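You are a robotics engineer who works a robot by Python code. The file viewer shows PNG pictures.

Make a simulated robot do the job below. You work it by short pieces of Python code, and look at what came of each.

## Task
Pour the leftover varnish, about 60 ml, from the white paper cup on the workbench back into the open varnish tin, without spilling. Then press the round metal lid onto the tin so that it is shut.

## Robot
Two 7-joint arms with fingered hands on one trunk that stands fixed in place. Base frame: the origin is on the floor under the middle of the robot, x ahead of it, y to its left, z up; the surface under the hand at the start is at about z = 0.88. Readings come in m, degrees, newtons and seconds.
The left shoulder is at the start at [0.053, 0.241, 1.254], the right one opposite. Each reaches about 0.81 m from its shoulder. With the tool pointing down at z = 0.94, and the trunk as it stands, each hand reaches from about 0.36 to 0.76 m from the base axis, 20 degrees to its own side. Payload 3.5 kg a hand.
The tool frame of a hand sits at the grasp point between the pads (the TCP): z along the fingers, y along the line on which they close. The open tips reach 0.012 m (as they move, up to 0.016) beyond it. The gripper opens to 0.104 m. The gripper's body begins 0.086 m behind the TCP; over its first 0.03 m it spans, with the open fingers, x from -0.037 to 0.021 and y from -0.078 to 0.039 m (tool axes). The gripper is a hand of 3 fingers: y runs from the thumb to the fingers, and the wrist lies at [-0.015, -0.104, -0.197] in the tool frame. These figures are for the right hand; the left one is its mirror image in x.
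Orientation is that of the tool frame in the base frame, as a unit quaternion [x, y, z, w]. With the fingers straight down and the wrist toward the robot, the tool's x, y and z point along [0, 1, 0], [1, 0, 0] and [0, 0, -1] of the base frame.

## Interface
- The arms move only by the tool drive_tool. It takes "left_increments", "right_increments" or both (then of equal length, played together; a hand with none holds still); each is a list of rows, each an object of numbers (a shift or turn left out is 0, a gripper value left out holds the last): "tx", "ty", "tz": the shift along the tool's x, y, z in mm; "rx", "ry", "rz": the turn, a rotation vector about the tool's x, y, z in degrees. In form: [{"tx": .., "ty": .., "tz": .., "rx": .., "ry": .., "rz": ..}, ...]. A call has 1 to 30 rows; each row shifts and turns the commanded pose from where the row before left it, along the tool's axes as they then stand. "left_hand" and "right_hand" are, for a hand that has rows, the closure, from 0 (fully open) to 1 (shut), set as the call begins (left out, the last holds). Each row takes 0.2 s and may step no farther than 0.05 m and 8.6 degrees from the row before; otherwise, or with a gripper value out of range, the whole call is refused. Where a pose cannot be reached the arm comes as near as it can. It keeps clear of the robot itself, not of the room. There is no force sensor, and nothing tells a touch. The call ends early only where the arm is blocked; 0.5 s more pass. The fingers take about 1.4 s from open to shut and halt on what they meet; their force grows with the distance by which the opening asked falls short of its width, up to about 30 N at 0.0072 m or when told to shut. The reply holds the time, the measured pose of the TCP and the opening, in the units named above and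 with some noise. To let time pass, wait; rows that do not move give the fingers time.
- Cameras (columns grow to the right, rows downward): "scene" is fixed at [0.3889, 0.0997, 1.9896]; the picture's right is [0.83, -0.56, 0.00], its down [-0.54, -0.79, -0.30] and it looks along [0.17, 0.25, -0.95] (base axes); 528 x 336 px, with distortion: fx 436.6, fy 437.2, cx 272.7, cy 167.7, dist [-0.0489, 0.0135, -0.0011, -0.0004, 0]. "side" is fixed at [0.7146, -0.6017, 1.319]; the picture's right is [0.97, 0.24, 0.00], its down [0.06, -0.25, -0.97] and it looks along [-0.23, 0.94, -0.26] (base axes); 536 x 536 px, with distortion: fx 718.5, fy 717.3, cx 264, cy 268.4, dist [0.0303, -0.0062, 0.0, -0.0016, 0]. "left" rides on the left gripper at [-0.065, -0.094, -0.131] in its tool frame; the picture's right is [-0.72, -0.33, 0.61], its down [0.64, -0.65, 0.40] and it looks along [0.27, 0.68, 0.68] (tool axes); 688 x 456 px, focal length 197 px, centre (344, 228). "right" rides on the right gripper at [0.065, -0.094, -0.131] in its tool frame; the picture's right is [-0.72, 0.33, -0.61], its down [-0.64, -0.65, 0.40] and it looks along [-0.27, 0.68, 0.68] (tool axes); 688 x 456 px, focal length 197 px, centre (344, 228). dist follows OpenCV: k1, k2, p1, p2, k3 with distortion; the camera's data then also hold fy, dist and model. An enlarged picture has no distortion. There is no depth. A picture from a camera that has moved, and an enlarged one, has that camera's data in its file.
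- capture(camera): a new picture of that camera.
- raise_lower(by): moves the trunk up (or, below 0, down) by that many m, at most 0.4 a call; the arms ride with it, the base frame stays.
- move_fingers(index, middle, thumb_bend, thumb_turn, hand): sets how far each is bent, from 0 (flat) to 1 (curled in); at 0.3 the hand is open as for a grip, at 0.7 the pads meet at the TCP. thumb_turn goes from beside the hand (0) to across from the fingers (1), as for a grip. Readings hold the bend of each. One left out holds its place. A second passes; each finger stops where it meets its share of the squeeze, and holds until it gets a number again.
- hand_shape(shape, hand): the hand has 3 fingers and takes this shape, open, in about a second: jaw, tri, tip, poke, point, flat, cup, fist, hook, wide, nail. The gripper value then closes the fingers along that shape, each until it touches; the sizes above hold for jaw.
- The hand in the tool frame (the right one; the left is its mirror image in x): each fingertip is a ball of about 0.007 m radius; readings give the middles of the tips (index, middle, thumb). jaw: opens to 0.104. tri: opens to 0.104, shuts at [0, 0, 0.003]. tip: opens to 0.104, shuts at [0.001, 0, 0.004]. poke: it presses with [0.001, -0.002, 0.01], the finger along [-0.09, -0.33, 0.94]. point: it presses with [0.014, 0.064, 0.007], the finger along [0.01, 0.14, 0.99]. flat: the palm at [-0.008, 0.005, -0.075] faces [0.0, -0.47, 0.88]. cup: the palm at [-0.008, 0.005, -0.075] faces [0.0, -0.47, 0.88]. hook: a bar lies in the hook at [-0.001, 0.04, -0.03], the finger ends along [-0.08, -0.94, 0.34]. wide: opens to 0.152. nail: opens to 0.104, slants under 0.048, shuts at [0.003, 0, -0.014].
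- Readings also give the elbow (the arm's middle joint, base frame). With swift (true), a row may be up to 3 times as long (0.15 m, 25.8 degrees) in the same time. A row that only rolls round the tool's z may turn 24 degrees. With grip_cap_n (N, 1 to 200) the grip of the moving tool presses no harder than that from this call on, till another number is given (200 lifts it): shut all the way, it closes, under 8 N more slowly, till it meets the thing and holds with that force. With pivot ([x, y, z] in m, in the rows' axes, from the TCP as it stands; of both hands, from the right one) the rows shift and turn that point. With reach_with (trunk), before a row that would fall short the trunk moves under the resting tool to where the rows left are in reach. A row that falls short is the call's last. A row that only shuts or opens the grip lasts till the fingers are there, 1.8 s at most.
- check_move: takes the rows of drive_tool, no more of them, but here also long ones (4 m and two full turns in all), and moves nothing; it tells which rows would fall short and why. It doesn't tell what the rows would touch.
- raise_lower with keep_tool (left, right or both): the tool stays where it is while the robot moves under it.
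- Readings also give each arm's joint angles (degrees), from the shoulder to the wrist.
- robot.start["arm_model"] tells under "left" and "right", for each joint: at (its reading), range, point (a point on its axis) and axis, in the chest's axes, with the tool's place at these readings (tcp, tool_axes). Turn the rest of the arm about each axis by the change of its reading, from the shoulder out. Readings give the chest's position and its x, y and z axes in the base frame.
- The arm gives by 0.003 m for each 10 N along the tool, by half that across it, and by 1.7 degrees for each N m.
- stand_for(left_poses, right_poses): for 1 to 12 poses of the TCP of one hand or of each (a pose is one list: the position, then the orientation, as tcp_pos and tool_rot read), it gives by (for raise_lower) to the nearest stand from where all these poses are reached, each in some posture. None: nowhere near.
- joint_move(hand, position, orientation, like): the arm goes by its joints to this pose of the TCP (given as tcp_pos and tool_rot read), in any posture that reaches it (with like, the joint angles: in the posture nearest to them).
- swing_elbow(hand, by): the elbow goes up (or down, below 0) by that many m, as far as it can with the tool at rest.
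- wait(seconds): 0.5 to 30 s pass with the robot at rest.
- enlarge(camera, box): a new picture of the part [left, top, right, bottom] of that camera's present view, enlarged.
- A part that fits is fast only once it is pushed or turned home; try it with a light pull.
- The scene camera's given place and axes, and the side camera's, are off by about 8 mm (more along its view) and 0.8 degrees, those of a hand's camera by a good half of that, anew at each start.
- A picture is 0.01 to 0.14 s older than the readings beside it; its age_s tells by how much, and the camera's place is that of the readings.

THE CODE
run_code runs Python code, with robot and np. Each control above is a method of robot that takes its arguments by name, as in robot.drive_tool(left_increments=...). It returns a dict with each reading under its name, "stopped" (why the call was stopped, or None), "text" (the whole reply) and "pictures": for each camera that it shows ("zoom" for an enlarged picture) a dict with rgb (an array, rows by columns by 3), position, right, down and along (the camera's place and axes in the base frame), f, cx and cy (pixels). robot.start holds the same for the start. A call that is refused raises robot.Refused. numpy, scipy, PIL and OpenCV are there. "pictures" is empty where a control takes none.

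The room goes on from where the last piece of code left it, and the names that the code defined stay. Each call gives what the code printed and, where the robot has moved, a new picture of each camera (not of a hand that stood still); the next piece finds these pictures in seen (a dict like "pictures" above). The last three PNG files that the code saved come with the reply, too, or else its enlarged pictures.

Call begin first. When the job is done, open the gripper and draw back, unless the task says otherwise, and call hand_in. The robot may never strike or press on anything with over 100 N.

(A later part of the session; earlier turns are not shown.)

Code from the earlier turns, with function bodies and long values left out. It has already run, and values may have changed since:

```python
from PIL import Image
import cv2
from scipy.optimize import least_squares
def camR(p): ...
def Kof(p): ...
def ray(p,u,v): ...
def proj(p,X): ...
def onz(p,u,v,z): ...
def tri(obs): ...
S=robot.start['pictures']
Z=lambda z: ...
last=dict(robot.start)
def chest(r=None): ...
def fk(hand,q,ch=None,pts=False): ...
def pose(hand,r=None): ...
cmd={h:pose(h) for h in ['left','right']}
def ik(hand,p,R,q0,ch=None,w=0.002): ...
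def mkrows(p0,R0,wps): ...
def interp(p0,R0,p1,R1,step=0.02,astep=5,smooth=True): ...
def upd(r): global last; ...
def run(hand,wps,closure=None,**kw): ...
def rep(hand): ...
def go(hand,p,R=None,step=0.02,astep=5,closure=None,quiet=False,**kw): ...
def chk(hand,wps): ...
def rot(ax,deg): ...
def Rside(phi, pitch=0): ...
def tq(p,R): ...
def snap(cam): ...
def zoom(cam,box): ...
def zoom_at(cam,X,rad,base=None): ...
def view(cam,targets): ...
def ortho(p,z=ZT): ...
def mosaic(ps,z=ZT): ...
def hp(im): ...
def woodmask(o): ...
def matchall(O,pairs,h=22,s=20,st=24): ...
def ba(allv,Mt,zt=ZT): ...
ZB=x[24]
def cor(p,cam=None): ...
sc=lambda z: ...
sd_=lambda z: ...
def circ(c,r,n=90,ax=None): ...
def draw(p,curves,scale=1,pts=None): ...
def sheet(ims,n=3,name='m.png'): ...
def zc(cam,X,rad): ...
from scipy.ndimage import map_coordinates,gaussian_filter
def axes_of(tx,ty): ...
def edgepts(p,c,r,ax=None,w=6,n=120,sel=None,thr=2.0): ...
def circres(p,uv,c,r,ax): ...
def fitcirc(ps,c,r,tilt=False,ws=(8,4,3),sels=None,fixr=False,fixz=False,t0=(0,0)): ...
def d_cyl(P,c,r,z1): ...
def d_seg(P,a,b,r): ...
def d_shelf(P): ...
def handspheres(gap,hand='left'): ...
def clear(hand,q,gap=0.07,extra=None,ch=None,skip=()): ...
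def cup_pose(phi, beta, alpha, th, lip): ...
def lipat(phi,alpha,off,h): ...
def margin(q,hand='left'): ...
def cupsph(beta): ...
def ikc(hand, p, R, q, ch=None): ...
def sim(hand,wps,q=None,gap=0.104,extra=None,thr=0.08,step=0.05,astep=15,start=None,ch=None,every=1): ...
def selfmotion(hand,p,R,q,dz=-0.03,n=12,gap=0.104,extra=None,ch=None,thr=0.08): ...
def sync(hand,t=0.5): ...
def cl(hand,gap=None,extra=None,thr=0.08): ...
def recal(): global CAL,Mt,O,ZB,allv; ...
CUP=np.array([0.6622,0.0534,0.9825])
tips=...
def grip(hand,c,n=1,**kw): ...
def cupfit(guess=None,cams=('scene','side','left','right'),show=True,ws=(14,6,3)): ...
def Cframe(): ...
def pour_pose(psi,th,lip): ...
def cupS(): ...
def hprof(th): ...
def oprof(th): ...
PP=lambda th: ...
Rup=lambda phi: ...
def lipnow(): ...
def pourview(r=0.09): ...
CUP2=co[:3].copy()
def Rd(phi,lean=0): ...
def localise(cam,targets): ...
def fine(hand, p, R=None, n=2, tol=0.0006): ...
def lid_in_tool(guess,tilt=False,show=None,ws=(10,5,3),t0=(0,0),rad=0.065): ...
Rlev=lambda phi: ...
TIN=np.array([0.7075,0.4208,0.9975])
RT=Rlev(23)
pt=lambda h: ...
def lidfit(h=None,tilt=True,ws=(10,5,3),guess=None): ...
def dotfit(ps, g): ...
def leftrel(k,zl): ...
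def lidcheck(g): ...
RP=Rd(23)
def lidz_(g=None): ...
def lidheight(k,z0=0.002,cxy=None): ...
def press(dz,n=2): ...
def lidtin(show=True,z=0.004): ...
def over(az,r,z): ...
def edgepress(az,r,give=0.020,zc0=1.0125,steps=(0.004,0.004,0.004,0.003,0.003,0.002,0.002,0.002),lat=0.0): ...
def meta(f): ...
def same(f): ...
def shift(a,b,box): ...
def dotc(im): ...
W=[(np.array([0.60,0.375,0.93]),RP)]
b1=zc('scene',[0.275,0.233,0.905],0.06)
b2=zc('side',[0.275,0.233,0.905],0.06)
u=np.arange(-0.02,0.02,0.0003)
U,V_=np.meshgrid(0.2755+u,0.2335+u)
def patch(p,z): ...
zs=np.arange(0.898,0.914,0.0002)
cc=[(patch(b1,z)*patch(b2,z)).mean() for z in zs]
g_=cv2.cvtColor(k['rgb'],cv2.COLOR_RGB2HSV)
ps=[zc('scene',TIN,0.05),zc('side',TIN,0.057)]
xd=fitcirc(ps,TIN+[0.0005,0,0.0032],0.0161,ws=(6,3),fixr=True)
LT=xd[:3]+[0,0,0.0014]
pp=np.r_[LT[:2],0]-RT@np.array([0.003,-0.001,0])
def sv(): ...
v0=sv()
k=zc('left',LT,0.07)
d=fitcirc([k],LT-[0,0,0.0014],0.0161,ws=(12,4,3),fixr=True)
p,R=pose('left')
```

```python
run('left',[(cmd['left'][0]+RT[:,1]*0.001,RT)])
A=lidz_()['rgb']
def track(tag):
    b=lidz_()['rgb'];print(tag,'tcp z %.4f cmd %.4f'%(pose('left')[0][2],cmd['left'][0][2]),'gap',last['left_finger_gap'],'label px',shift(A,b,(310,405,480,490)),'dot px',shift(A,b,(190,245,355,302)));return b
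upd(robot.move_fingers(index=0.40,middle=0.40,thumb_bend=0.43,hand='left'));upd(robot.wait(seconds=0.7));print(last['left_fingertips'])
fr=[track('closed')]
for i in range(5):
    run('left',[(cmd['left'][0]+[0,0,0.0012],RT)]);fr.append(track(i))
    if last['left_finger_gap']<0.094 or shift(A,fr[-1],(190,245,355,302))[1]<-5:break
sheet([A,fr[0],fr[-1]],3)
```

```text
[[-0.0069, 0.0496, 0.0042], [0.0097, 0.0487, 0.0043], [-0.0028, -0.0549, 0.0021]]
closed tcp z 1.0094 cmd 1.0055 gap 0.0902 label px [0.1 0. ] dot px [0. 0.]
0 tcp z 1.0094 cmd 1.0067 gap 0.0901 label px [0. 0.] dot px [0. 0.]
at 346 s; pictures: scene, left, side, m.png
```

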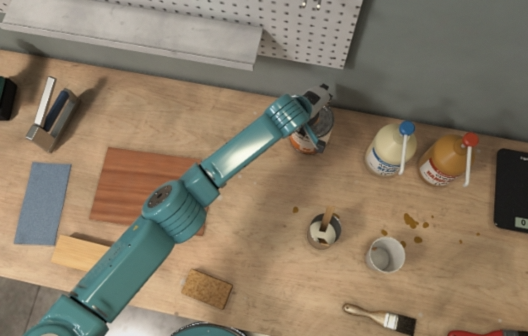

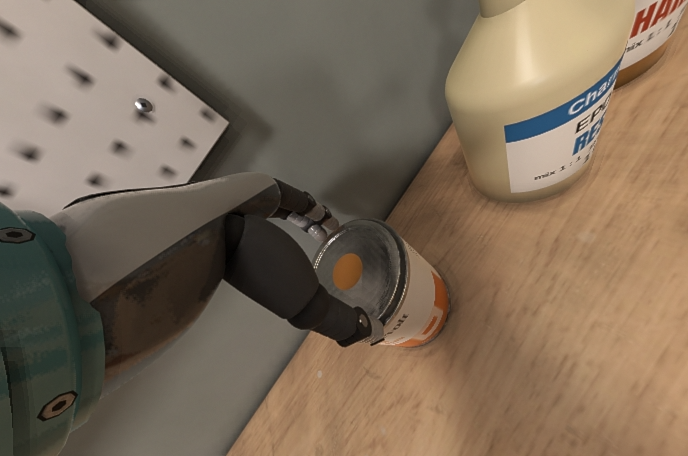

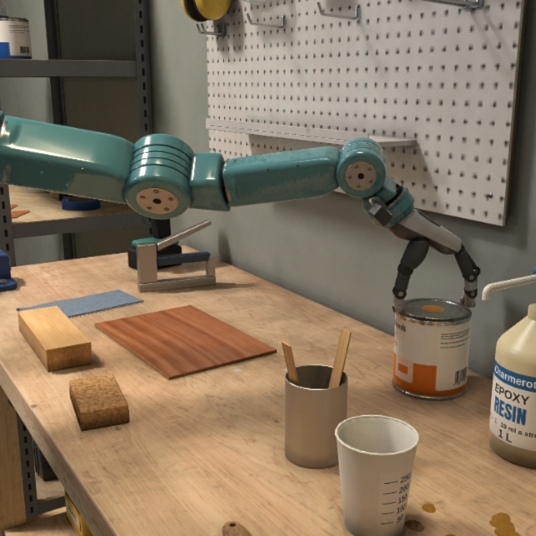

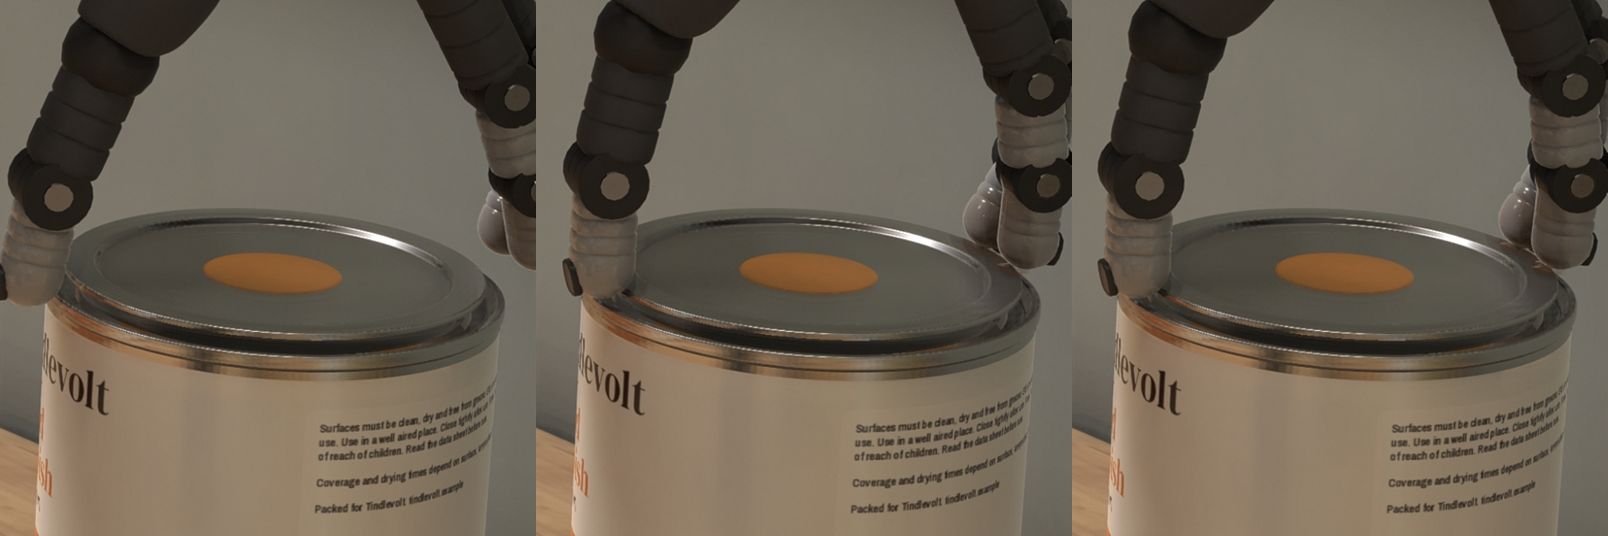

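```python
grip('left',0.2,n=3);grip('left',0.27,n=3)
go('left',[cmd['left'][0][0],cmd['left'][0][1],1.0038],RT,step=0.002);upd(robot.wait(seconds=0.5));print(tips('left'))
grip('left',0.31,n=4,grip_cap_n=3)
upd(robot.move_fingers(index=0.37,middle=0.37,thumb_bend=0.40,hand='left'));upd(robot.wait(seconds=1.5));print(last['left_fingertips'],last['left_bend']);rep('left')
b=track('closed');print(tips('left'))
v0=sv();T=tips('left');k=zc('left',(T[0]+T[1])/2,0.025);k2=zc('right',T[2],0.03)
sheet([x['rgb'] for x in v0]+[k['rgb'],k2['rgb']],2)
```

```text
gap 0.1229 bend [0.26, 0.25, 0.0, 0.99] tips [[-0.0069, 0.0667, -0.0021], [0.011, 0.069, -0.0013], [0.0001, -0.0684, -0.0038]] None
gap 0.109 bend [0.28, 0.28, 0.37, 0.97] tips [[-0.0054, 0.0622, 0.0013], [0.0111, 0.0617, 0.0015], [0.0001, -0.0636, -0.0002]] None
left t 350.8 pos [0.7096 0.4194 1.0036] err mm [-1.7986  1.9161 -0.2   ] rot err [-0.17 -0.27  0.41] gap 0.1092 q [76.5, 24.5, -35.6, 31.8, 28.2, -60.3, 22.0] elbow [0.3266, 0.3512, 1.1868]
[[0.7689 0.4389 1.0042]
 [0.7633 0.4548 1.0036]
 [0.6511 0.3943 1.0019]]
gap 0.1088 bend [0.33, 0.3, 0.35, 0.97] tips [[-0.0063, 0.0574, 0.0014], [0.0116, 0.0596, 0.0031], [0.0001, -0.0589, 0.0012]] None
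[[-0.0062, 0.0557, 0.003], [0.0112, 0.0564, 0.0041], [-0.0004, -0.0592, 0.0022]] [0.33, 0.32, 0.35, 0.97]
left t 355.3 pos [0.7119 0.4195 1.0041] err mm [0.5014 2.0161 0.3   ] rot err [-0.17 -0.27  0.25] gap 0.1005 q [76.6, 24.5, -35.6, 31.8, 28.2, -60.3, 21.9] elbow [0.3267, 0.3519, 1.1888]
closed tcp z 1.0041 cmd 1.0038 gap 0.1005 label px [0.1 0. ] dot px [ 0. -0.]
[[0.7656 0.4358 1.0028]
 [0.7594 0.4521 1.0016]
 [0.6578 0.3958 1.0002]]
at 355 s; pictures: scene, left, side, m.png
```

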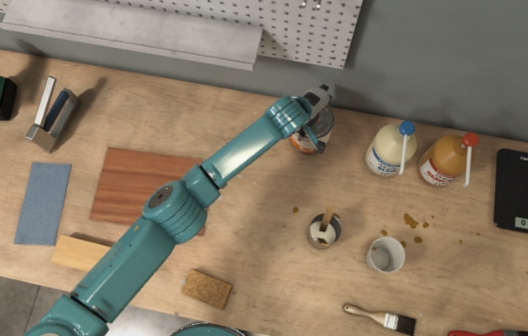

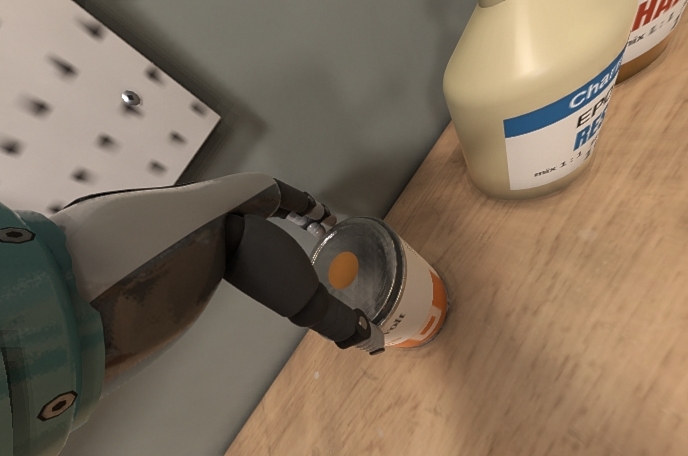

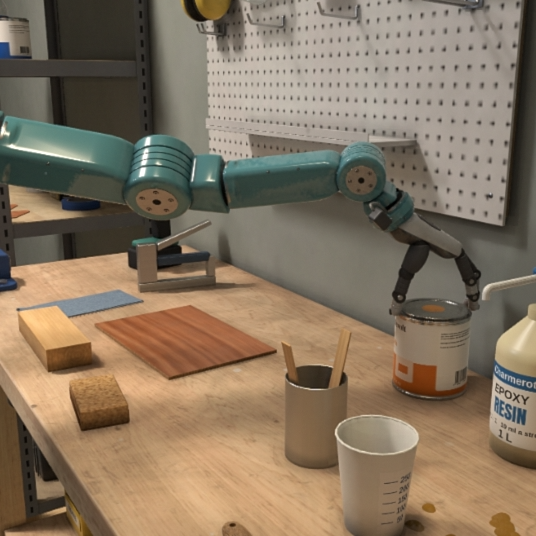

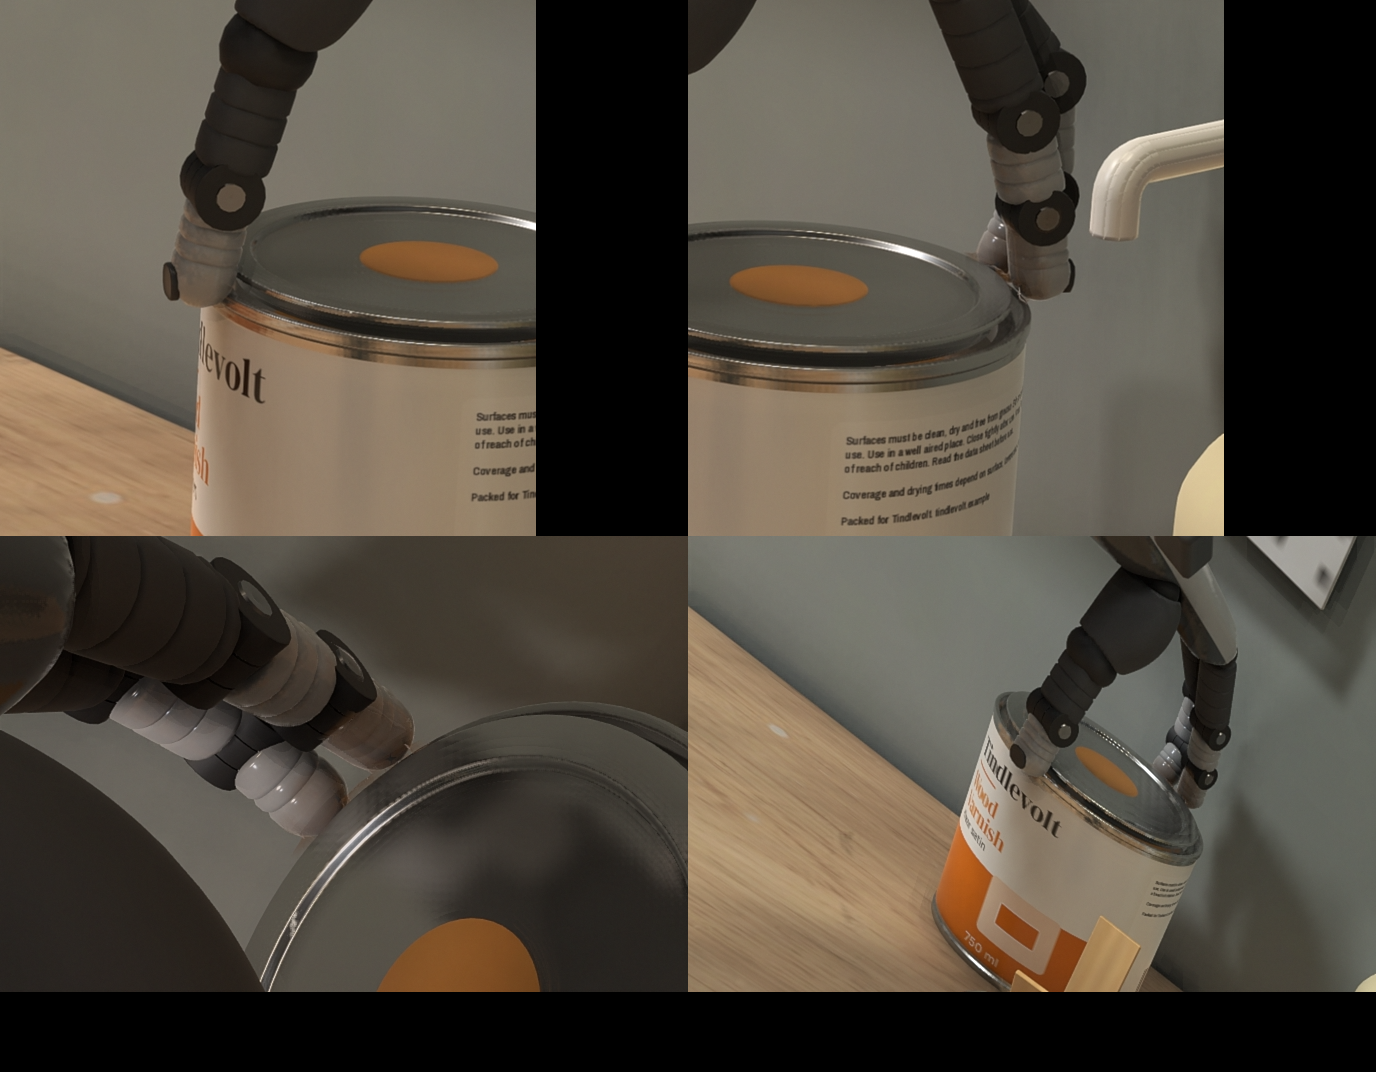

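```python
upd(robot.drive_tool(left_increments=[{}]*2,grip_cap_n=10))
upd(robot.move_fingers(index=0.38,middle=0.38,thumb_bend=0.41,hand='left'));upd(robot.wait(seconds=0.5));print(last['left_fingertips'],last['left_bend'])
fr=[track('closed')]
for i in range(7):
    run('left',[(cmd['left'][0]+[0,0,0.001],RT)]);fr.append(track(i))
    if last['left_finger_gap']<0.094 or shift(A,fr[-1],(190,245,355,302))[1]<-6:break
print(last['left_fingertips'])
sheet([A,fr[0],fr[-1]],3)
```

```text
[[-0.0057, 0.0565, 0.0032], [0.0117, 0.0552, 0.0038], [-0.0005, -0.0578, 0.0019]] [0.33, 0.33, 0.36, 0.97]
closed tcp z 1.0041 cmd 1.0038 gap 0.0992 label px [0. 0.] dot px [-0. -0.]
0 tcp z 1.0042 cmd 1.0048 gap 0.0991 label px [0.  0.1] dot px [-0.1  0. ]
1 tcp z 1.0055 cmd 1.0058 gap 0.0988 label px [-0.7  0.8] dot px [-1.3  0.6]
2 tcp z 1.0093 cmd 1.0068 gap 0.095 label px [-0.8  0.7] dot px [-1.3  0.7]
3 tcp z 1.0097 cmd 1.0078 gap 0.0918 label px [-0.8  0.7] dot px [-1.3  0.7]
[[-0.0051, 0.0514, 0.0037], [0.0109, 0.0514, 0.0032], [-0.0017, -0.056, 0.0019]]
at 360 s; pictures: scene, left, side, m.png
```

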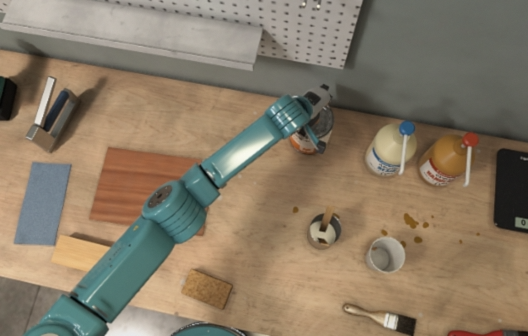

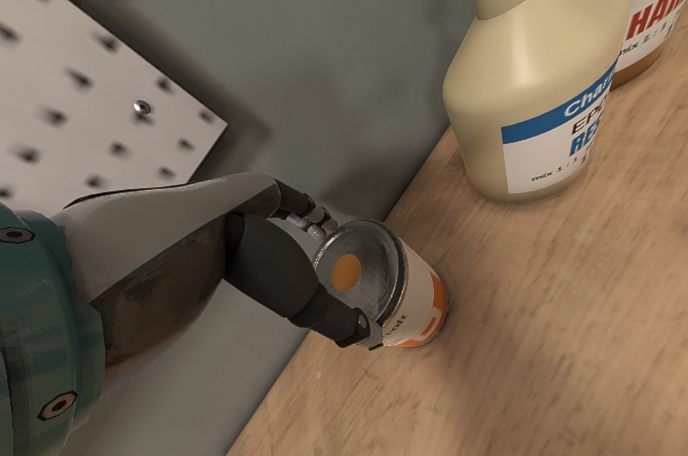

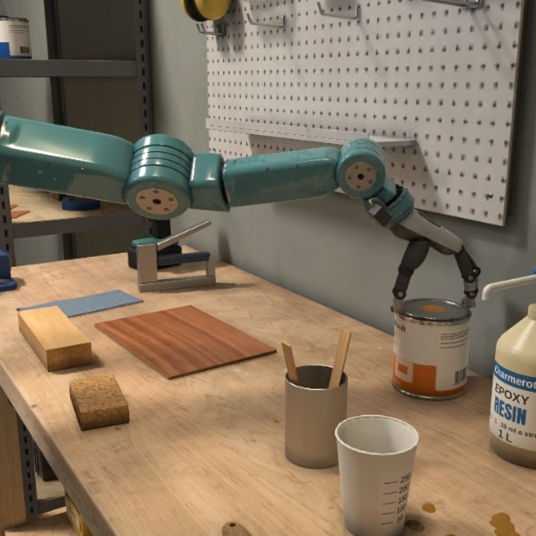

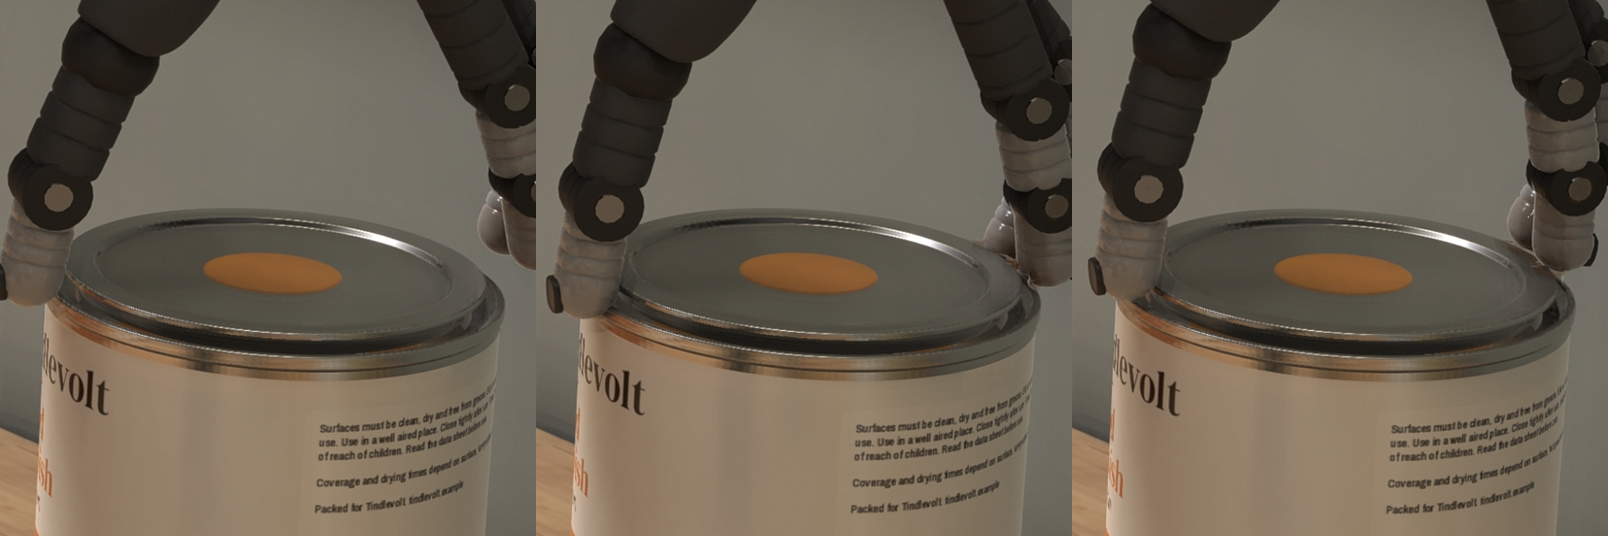

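```python
grip('left',0.17,n=4);upd(robot.wait(seconds=0.5))
go('left',[cmd['left'][0][0],cmd['left'][0][1],0.992],RT,step=0.003);upd(robot.wait(seconds=0.5));b=track('down')
grip('left',0.27,n=3,grip_cap_n=6)
upd(robot.move_fingers(index=0.40,middle=0.40,thumb_bend=0.42,hand='left'));upd(robot.wait(seconds=1));b=track('touch')
upd(robot.drive_tool(left_increments=[{}]*2,grip_cap_n=20))
upd(robot.move_fingers(index=0.41,middle=0.41,thumb_bend=0.43,hand='left'));upd(robot.wait(seconds=1));b=track('firm');print(last['left_fingertips'],last['left_bend']);rep('left')
sheet([zc('side',TIN-[0,0,0.02],0.09)['rgb'],zc('left',TIN,0.08)['rgb']],2)
```

```text
gap 0.127 bend [0.24, 0.24, 0.0, 1.0] tips [[-0.0065, 0.07, -0.0037], [0.0109, 0.0701, -0.0031], [-0.0001, -0.0711, -0.0055]] None
left t 364.7 pos [0.709  0.4188 0.993 ] err mm [-2.3986  1.3161  1.    ] rot err [-0.01 -0.24  0.25] gap 0.127 q [75.3, 24.4, -35.4, 31.9, 27.8, -59.3, 22.3] elbow [0.3254, 0.3503, 1.1806]
down tcp z 0.9929 cmd 0.9920 gap 0.127 label px [-0.8  0.7] dot px [-1.8  0.2]
gap 0.1119 bend [0.29, 0.29, 0.38, 0.97] tips [[-0.0058, 0.0621, 0.0003], [0.0107, 0.0629, 0.0016], [0.0003, -0.0629, -0.0006]] None
touch tcp z 0.9930 cmd 0.9920 gap 0.1027 label px [-0.9  0.7] dot px [-2.   0.3]
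firm tcp z 0.9935 cmd 0.9920 gap 0.1009 label px [-1.   0.7] dot px [-4.3  0.7]
[[-0.0071, 0.057, 0.0036], [0.012, 0.0564, 0.0034], [-0.0017, -0.0593, 0.0024]] [0.33, 0.32, 0.37, 0.97]
left t 371.3 pos [0.7093 0.4179 0.9935] err mm [-2.0986  0.4161  1.5   ] rot err [-0.2  -0.11  0.16] gap 0.1009 q [75.5, 24.5, -35.3, 31.8, 28.1, -59.4, 22.0] elbow [0.3269, 0.3519, 1.1812]
at 371 s; pictures: scene, left, side, m.png
```

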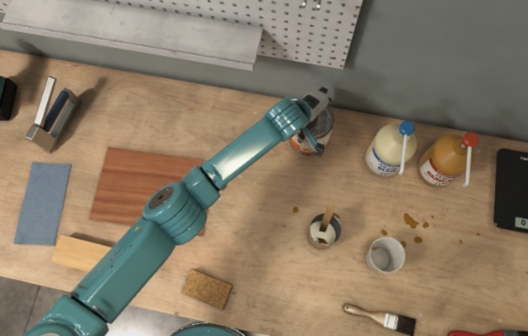

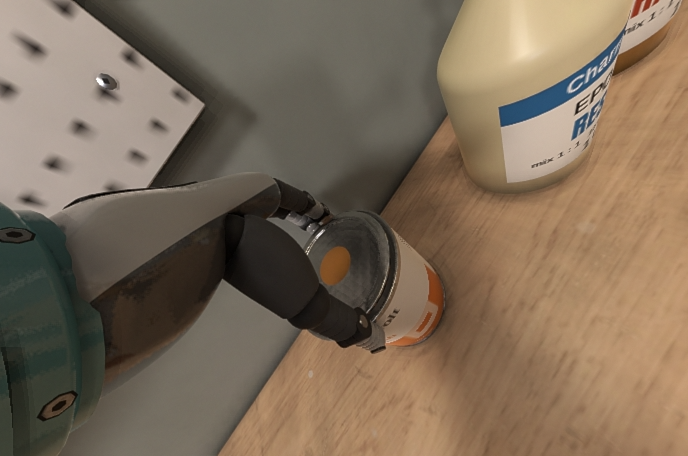

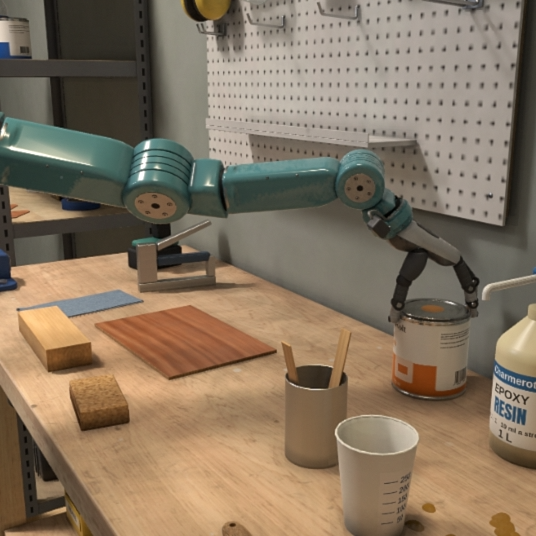

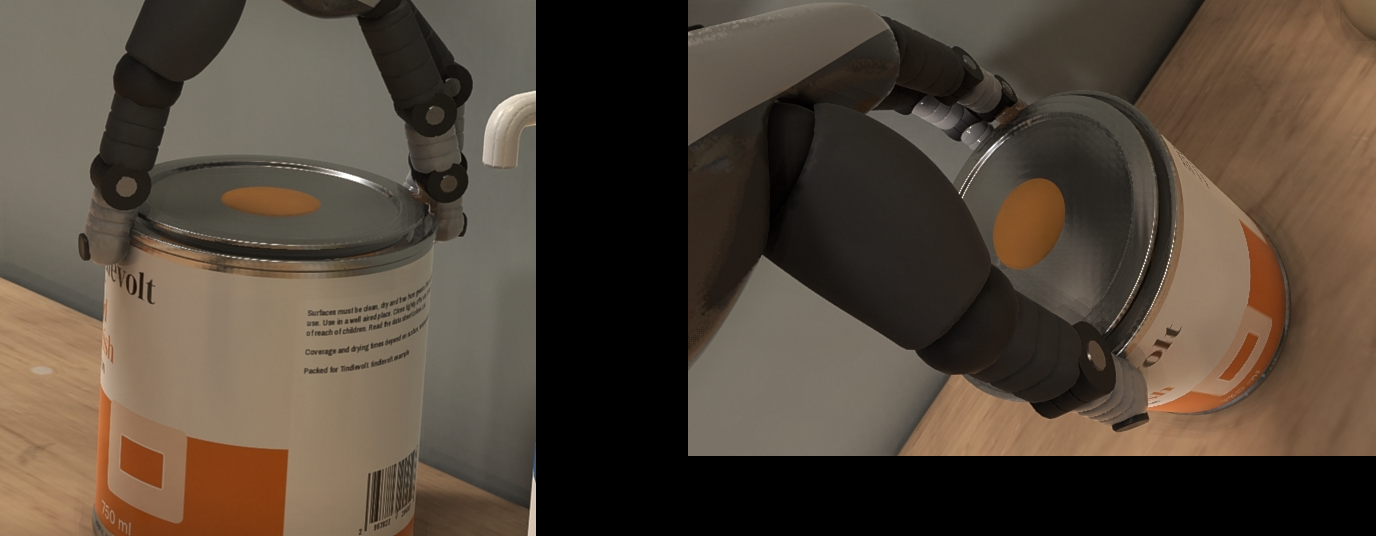

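```python
def dotpos(z=None):
    k=lidz_();e=edgepts(k,LT-[0,0,0.0014],0.0161,w=7)
    s=least_squares(lambda y:circres(k,e,np.array([y[0],LT[1],y[1]]),0.0161,None),[LT[0],LT[2]-0.0014],loss='cauchy',f_scale=0.2,x_scale=0.001)
    return (s.x-[LT[0],LT[2]-0.0014])*1000,k
d,k=dotpos();print(d)
Image.fromarray(np.vstack([cv2.resize(x[190:400],None,fx=2.2,fy=2.2,interpolation=cv2.INTER_CUBIC) for x in (A,k['rgb'])])).save('m.png')
```

```text
[-0.9954 -0.348 ]
at 371 s; pictures: m.png
```

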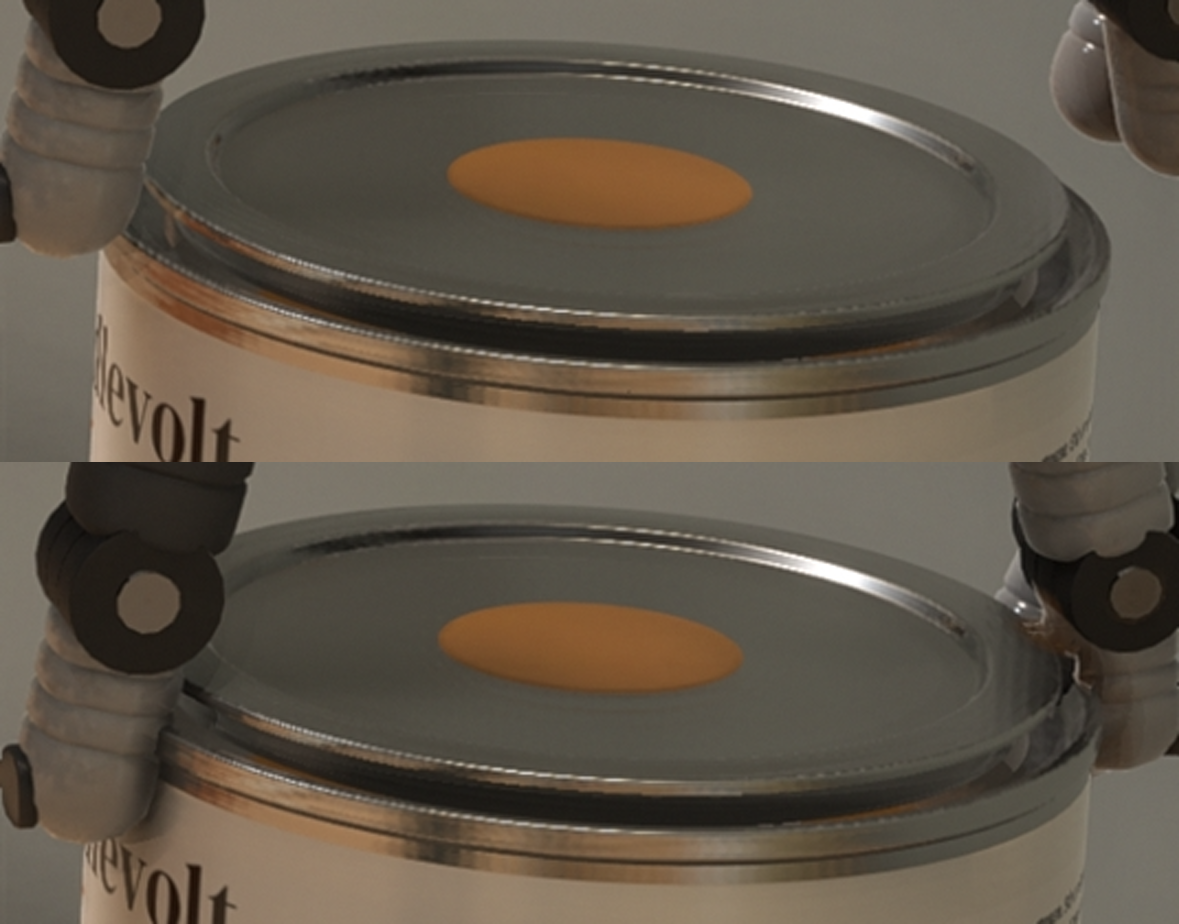

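```python
z0=cmd['left'][0][2]
go('left',cmd['left'][0]+[0,0,0.007],step=0.002);upd(robot.wait(seconds=0.5));d,k=dotpos() ;print(d,last['left_finger_gap']);b=track('lift')
k1=zc('side',TIN-[0,0,0.055],0.085)
if last['left_finger_gap']>0.098:
    go('left',cmd['left'][0]+[-0.034,0.001,0],step=0.003)
    k2=zc('side',TIN-[0.034,0,0.055],0.085)
    go('left',[cmd['left'][0][0],cmd['left'][0][1],z0],step=0.0015);upd(robot.wait(seconds=0.5));rep('left')
    k3=zc('side',TIN-[0.034,0,0.055],0.085)
    sheet([k1['rgb'],k2['rgb'],k3['rgb']],3)
```

```text
left t 372.8 pos [0.7104 0.4201 0.9958] err mm [-0.9986  2.6161 -3.2   ] rot err [-0.2  -0.11  0.41] gap 0.1002 q [76.1, 24.3, -35.3, 31.2, 27.9, -59.6, 21.9] elbow [0.3272, 0.3526, 1.186]
[0.6507 0.6191] 0.1002
lift tcp z 0.9960 cmd 0.9990 gap 0.1002 label px [ 3.1 -3.8] dot px [ 4.1 -2.6]
left t 377.1 pos [0.6772 0.4202 0.9998] err mm [-0.1986  1.7161  0.8   ] rot err [-0.2  -0.11  0.41] gap 0.0995 q [66.0, 32.5, -33.5, 54.7, 28.4, -69.4, 28.6] elbow [0.2938, 0.3895, 1.1486]
left t 378.8 pos [0.677  0.42   0.9962] err mm [-0.3986  1.5161  4.2   ] rot err [-0.24  0.05  0.41] gap 0.0994 q [66.2, 32.2, -33.5, 53.7, 28.5, -68.8, 28.3] elbow [0.2934, 0.3887, 1.1468]
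left t 379.3 pos [0.6771 0.42   0.9961] err mm [-0.2986  1.5161  4.1   ] rot err [-0.24  0.05  0.41] gap 0.0994 q [66.2, 32.2, -33.4, 53.6, 28.5, -68.8, 28.2] elbow [0.2934, 0.3887, 1.1468]
at 379 s; pictures: scene, left, side, m.png
```

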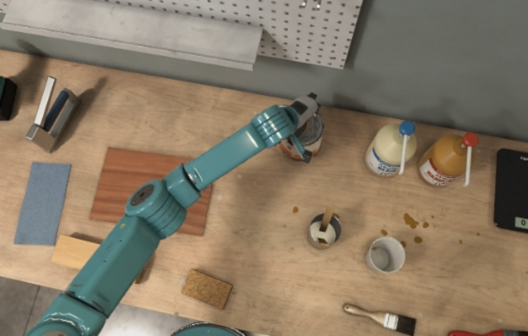

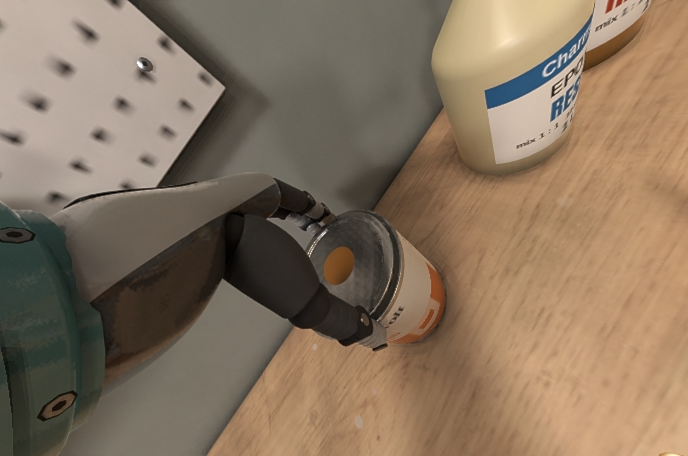

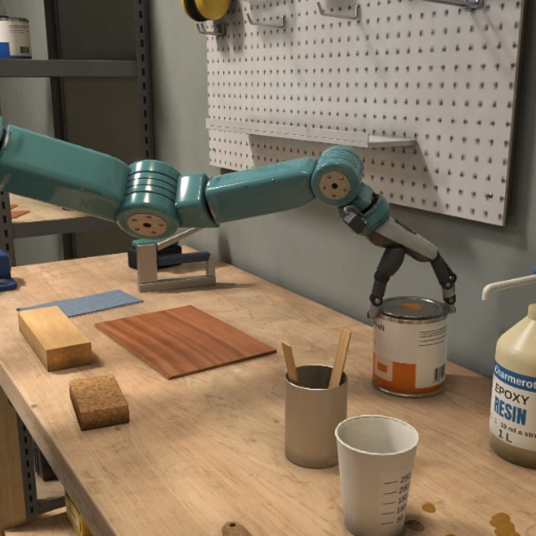

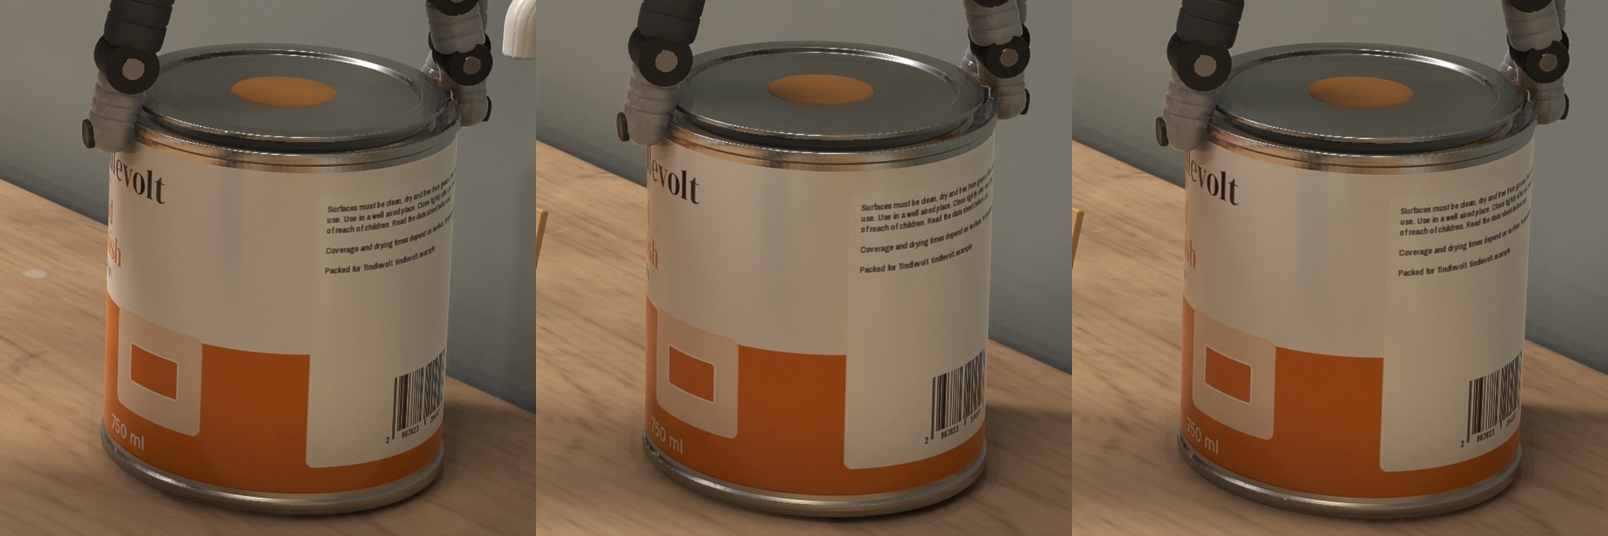

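```python
go('left',cmd['left'][0]+[0,0,0.003],step=0.002,quiet=True)
grip('left',0.25,n=3);grip('left',0.18,n=3)
go('left',cmd['left'][0]+[0,0,0.05],step=0.006,quiet=True);go('left',[0.57,0.39,1.055],RP,step=0.012)
upd(robot.hand_shape(shape='jaw',hand='left'));grip('left',1.0,grip_cap_n=30);upd(robot.wait(seconds=0.5))
g=np.array([0.674,0.421,1.0008])
ps=[zc('scene',g,0.05),zc('side',g,0.057)]
xd=fitcirc(ps,g,0.0161,ws=(14,6,3),fixr=True,tilt=True)
TIN=np.r_[xd[:2],0.9975];print('flange above rim mm',(xd[2]+0.0014-0.9975)*1000,'from start',np.linalg.norm(TIN[:2]-[0.639,0.4225]),'from shifted',np.linalg.norm(TIN[:2]-[0.7075,0.4208]))
sheet([draw(p,[circ(TIN,0.054,40)]) for p in ps],2)
```

```text
gap 0.1136 bend [0.27, 0.28, 0.18, 0.97] tips [[-0.006, 0.0648, 0.0002], [0.0106, 0.0632, 0.0006], [0.001, -0.065, -0.0007]] None
gap 0.1252 bend [0.24, 0.24, 0.0, 1.0] tips [[-0.0063, 0.0688, -0.0043], [0.0109, 0.0691, -0.0015], [-0.0003, -0.069, -0.0035]] None
left t 389.4 pos [0.5687 0.3912 1.0545] err mm [-1.3  1.2 -0.5] rot err [ 0.19 -0.54  0.41] gap 0.1252 q [54.0, 48.2, -29.4, 96.2, 35.8, -91.2, 43.4] elbow [0.2284, 0.4561, 1.1346]
gap 0.0 bend [0.7, 0.72, 0.7, 1.0] tips [[-0.0066, 0.0003, 0.004], [0.0108, 0.0009, 0.0031], [0.0003, -0.0074, 0.0033]] None
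c [0.6768 0.4203 1.0007] r 0.0161 tilt [-0.01 -0.07] n [120, 120] med mm 0.06
flange above rim mm 4.643575254149823 from start 0.03782011679138616 from shifted 0.030749954642425734
at 395 s; pictures: scene, left, side, m.png
```

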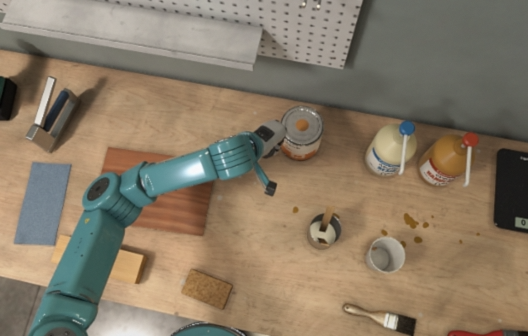

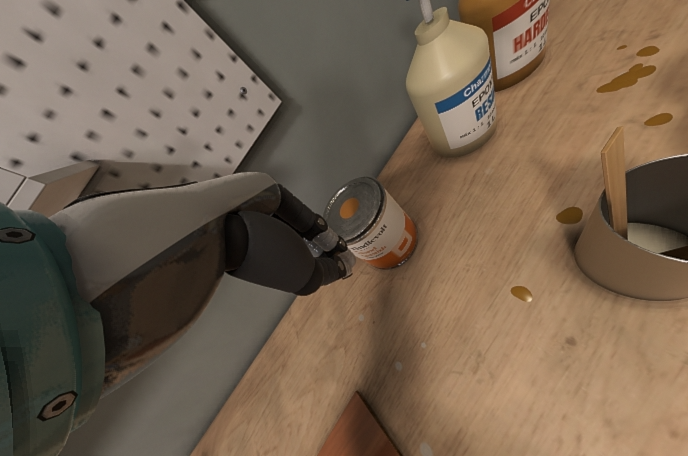

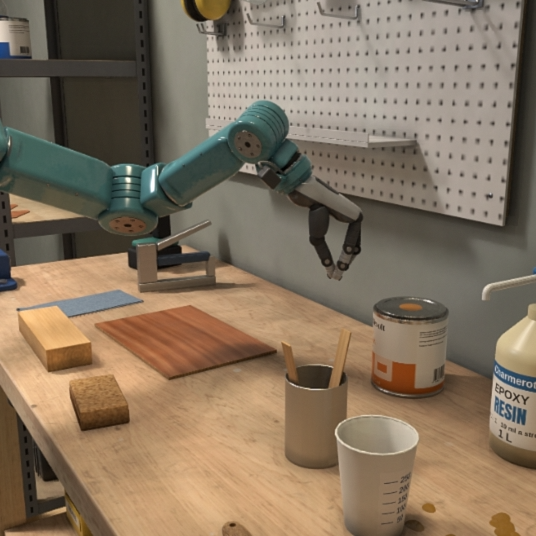

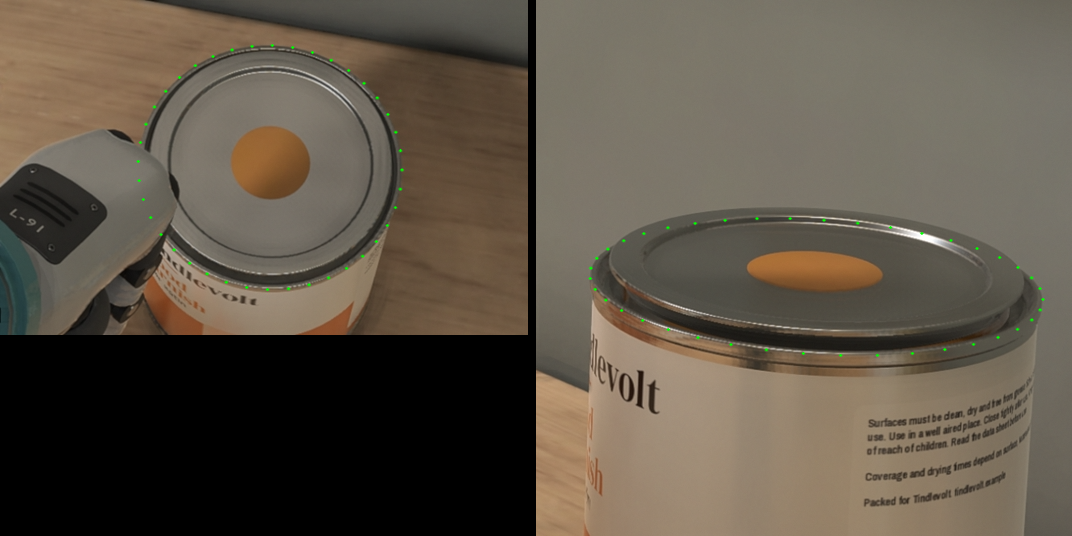

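```python
A=lidz_()['rgb'];out=[A]
def presspt(az,r,give):
    go('left',over(az,r,1.026),RP,step=0.012,quiet=True);go('left',over(az,r,1.0135),RP,step=0.004,quiet=True);cl('left',gap=0.02,thr=0.05)
    p0=cmd['left'][0].copy()
    for dz in (0.005,0.005,0.004,0.003,0.003,0.002,0.002):
        r_=run('left',[(cmd['left'][0]+np.array([0,0,-dz])*s,RP) for s in (0.5,1)]);p,R=pose('left');k=lidz_();gv=p[2]-cmd['left'][0][2];sh=shift(A,k['rgb'],(310,405,480,490))
        if gv>give-0.0015 or r_['stopped'] or abs(sh).max()>7:break
    print(az,r,'pos',p,'give mm %.1f'%(gv*1000),'label',sh,'lid %.2f'%lidheight(k),r_['stopped']);out.append(k['rgb'])
    go('left',p0+[0,0,0.012],RP,step=0.006,quiet=True)
for az in (293,23,113): presspt(az,0.032,0.017)
presspt(0,0,0.022)
upd(robot.wait(seconds=0.5));k=lidz_();out.append(k['rgb']);print(lidheight(k))
sheet([o[150:420] for o in out],2)
```

```text
{'tin': 0.003, 'wall': 0.043}
293 0.032 pos [0.6898 0.3928 1.0123] give mm 15.8 label [0.1 0.3] lid 4.51 None
{'tin': 0.003, 'shelf': 0.04, 'wall': -0.001}
23 0.032 pos [0.7072 0.4337 1.0116] give mm 18.1 label [0.1 0.2] lid 4.60 None
{'tin': 0.002, 'shelf': 0.03, 'wall': 0.017}
113 0.032 pos [0.6644 0.4512 1.0124] give mm 15.9 label [0.  0.1] lid 4.53 None
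{'tin': 0.003, 'wall': 0.03}
0 0 pos [0.6766 0.4208 1.0106] give mm 21.1 label [0.1 0.3] lid 4.64 None
4.608470696601641
at 430 s; pictures: scene, left, side, m.png
```

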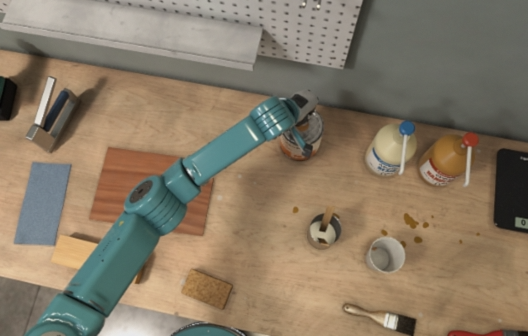

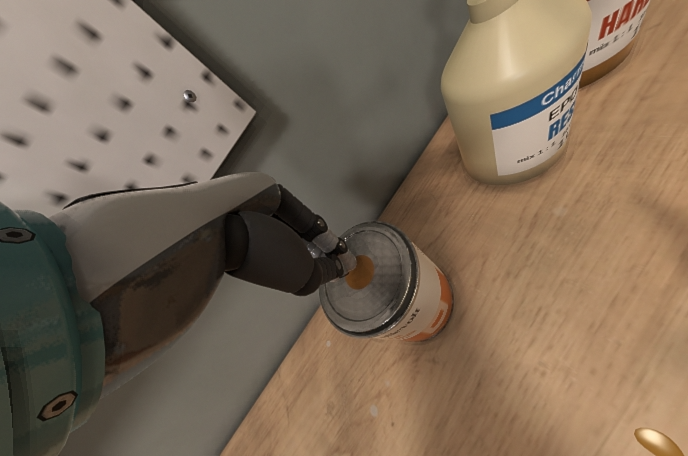

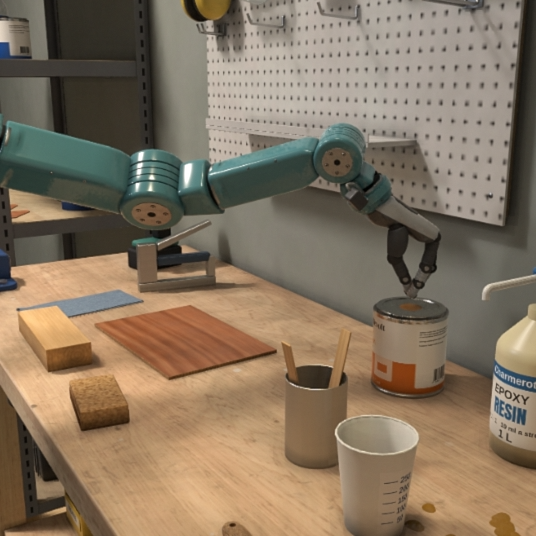

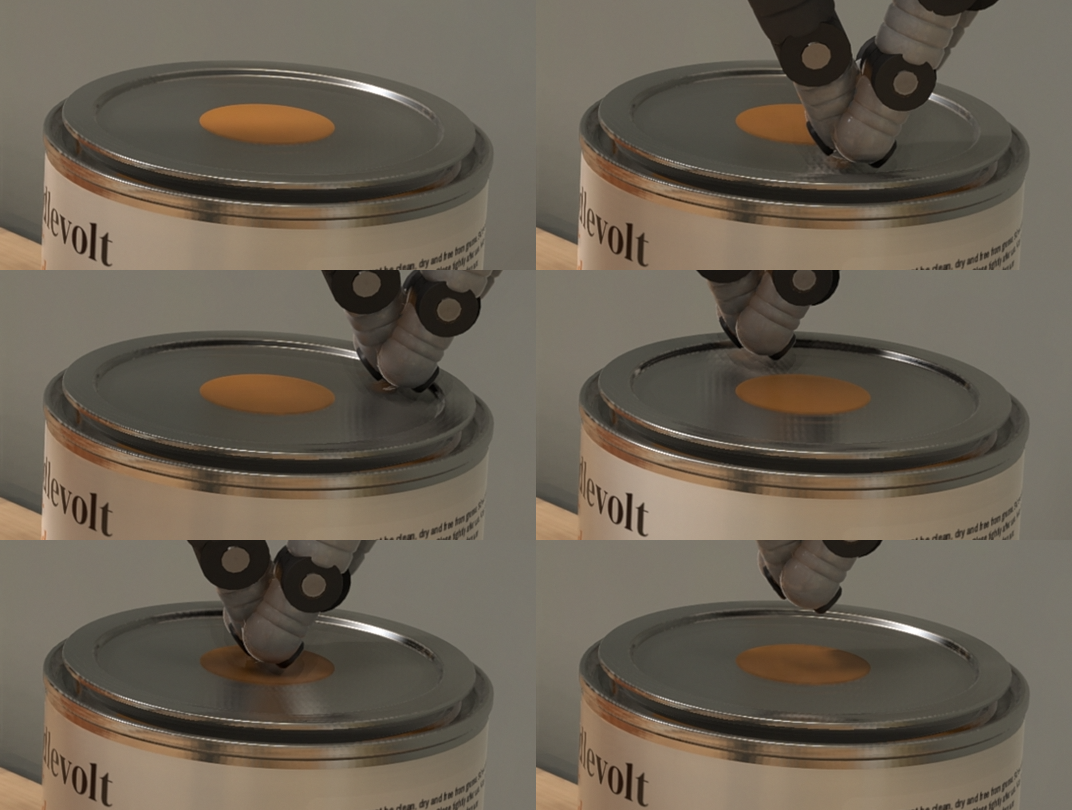

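```python
go('left',[0.66,0.415,1.06],RP,step=0.012,quiet=True)
W=[(np.array([0.52,0.42,1.12]),Rd(10)),(np.array([0.40,0.46,1.18]),Rd(0))]
r=chk('left',W)
go('left',*W[0],step=0.02);grip('left',0.0,grip_cap_n=200)
if 'every row' in r['text']: go('left',*W[1],step=0.02)
cl('left');upd(robot.wait(seconds=3));rep('left')
a=S['scene']['rgb'];b=snap('scene')['rgb']
c=zc('scene',[0.66,0.38,0.89],0.13);d=zc('scene',[0.66,0.1,0.92],0.12)
sheet([a,b,c['rgb'],d['rgb']],2)
xd=fitcirc([zc('scene',TIN,0.05),zc('side',TIN,0.057)],np.r_[TIN[:2],1.0008],0.0161,ws=(6,3),fixr=True,tilt=True)
co=fitcirc([zc('scene',CUP,0.06),zc('side',CUP,0.06)],CUP2,0.04,tilt=True)
```

```text
every row is in reach
left fingertips at the last pose, as now bent (base frame): [[0.398, 0.454, 1.175], [0.398, 0.471, 1.176], [0.398, 0.462, 1.178]]
left t 434.0 pos [0.5195 0.4216 1.1197] err mm [-0.5  1.6 -0.3] rot err [ 0.19 -0.31  0.3 ] gap 0.0 q [53.2, 59.7, -20.4, 103.2, 53.5, -92.5, 29.6] elbow [0.1885, 0.496, 1.1675]
gap 0.1038 bend [0.3, 0.3, 0.33, 0.97] tips [[-0.0056, 0.0593, 0.0026], [0.0107, 0.0584, 0.003], [-0.0004, -0.0587, 0.0019]] None
left t 437.7 pos [0.3968 0.4616 1.1775] err mm [-3.2  1.6 -2.5] rot err [-0.16 -0.    0.49] gap 0.1037 q [17.0, 74.1, 27.0, 115.8, 77.2, -97.0, 18.5] elbow [0.0899, 0.5347, 1.1916]
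{}
left t 440.7 pos [0.3971 0.4614 1.1772] err mm [-2.9  1.4 -2.8] rot err [-0.24  0.08  0.49] gap 0.1037 q [17.1, 74.2, 26.8, 115.7, 77.3, -96.9, 18.5] elbow [0.0927, 0.534, 1.189]
c [0.6768 0.4201 1.0007] r 0.0161 tilt [ 0.15 -0.03] n [120, 120] med mm 0.06
c [0.6619 0.0568 0.9824] r 0.0398 tilt [0.05 0.58] n [113, 115] med mm 0.16
at 441 s; pictures: scene, left, side, m.png
```

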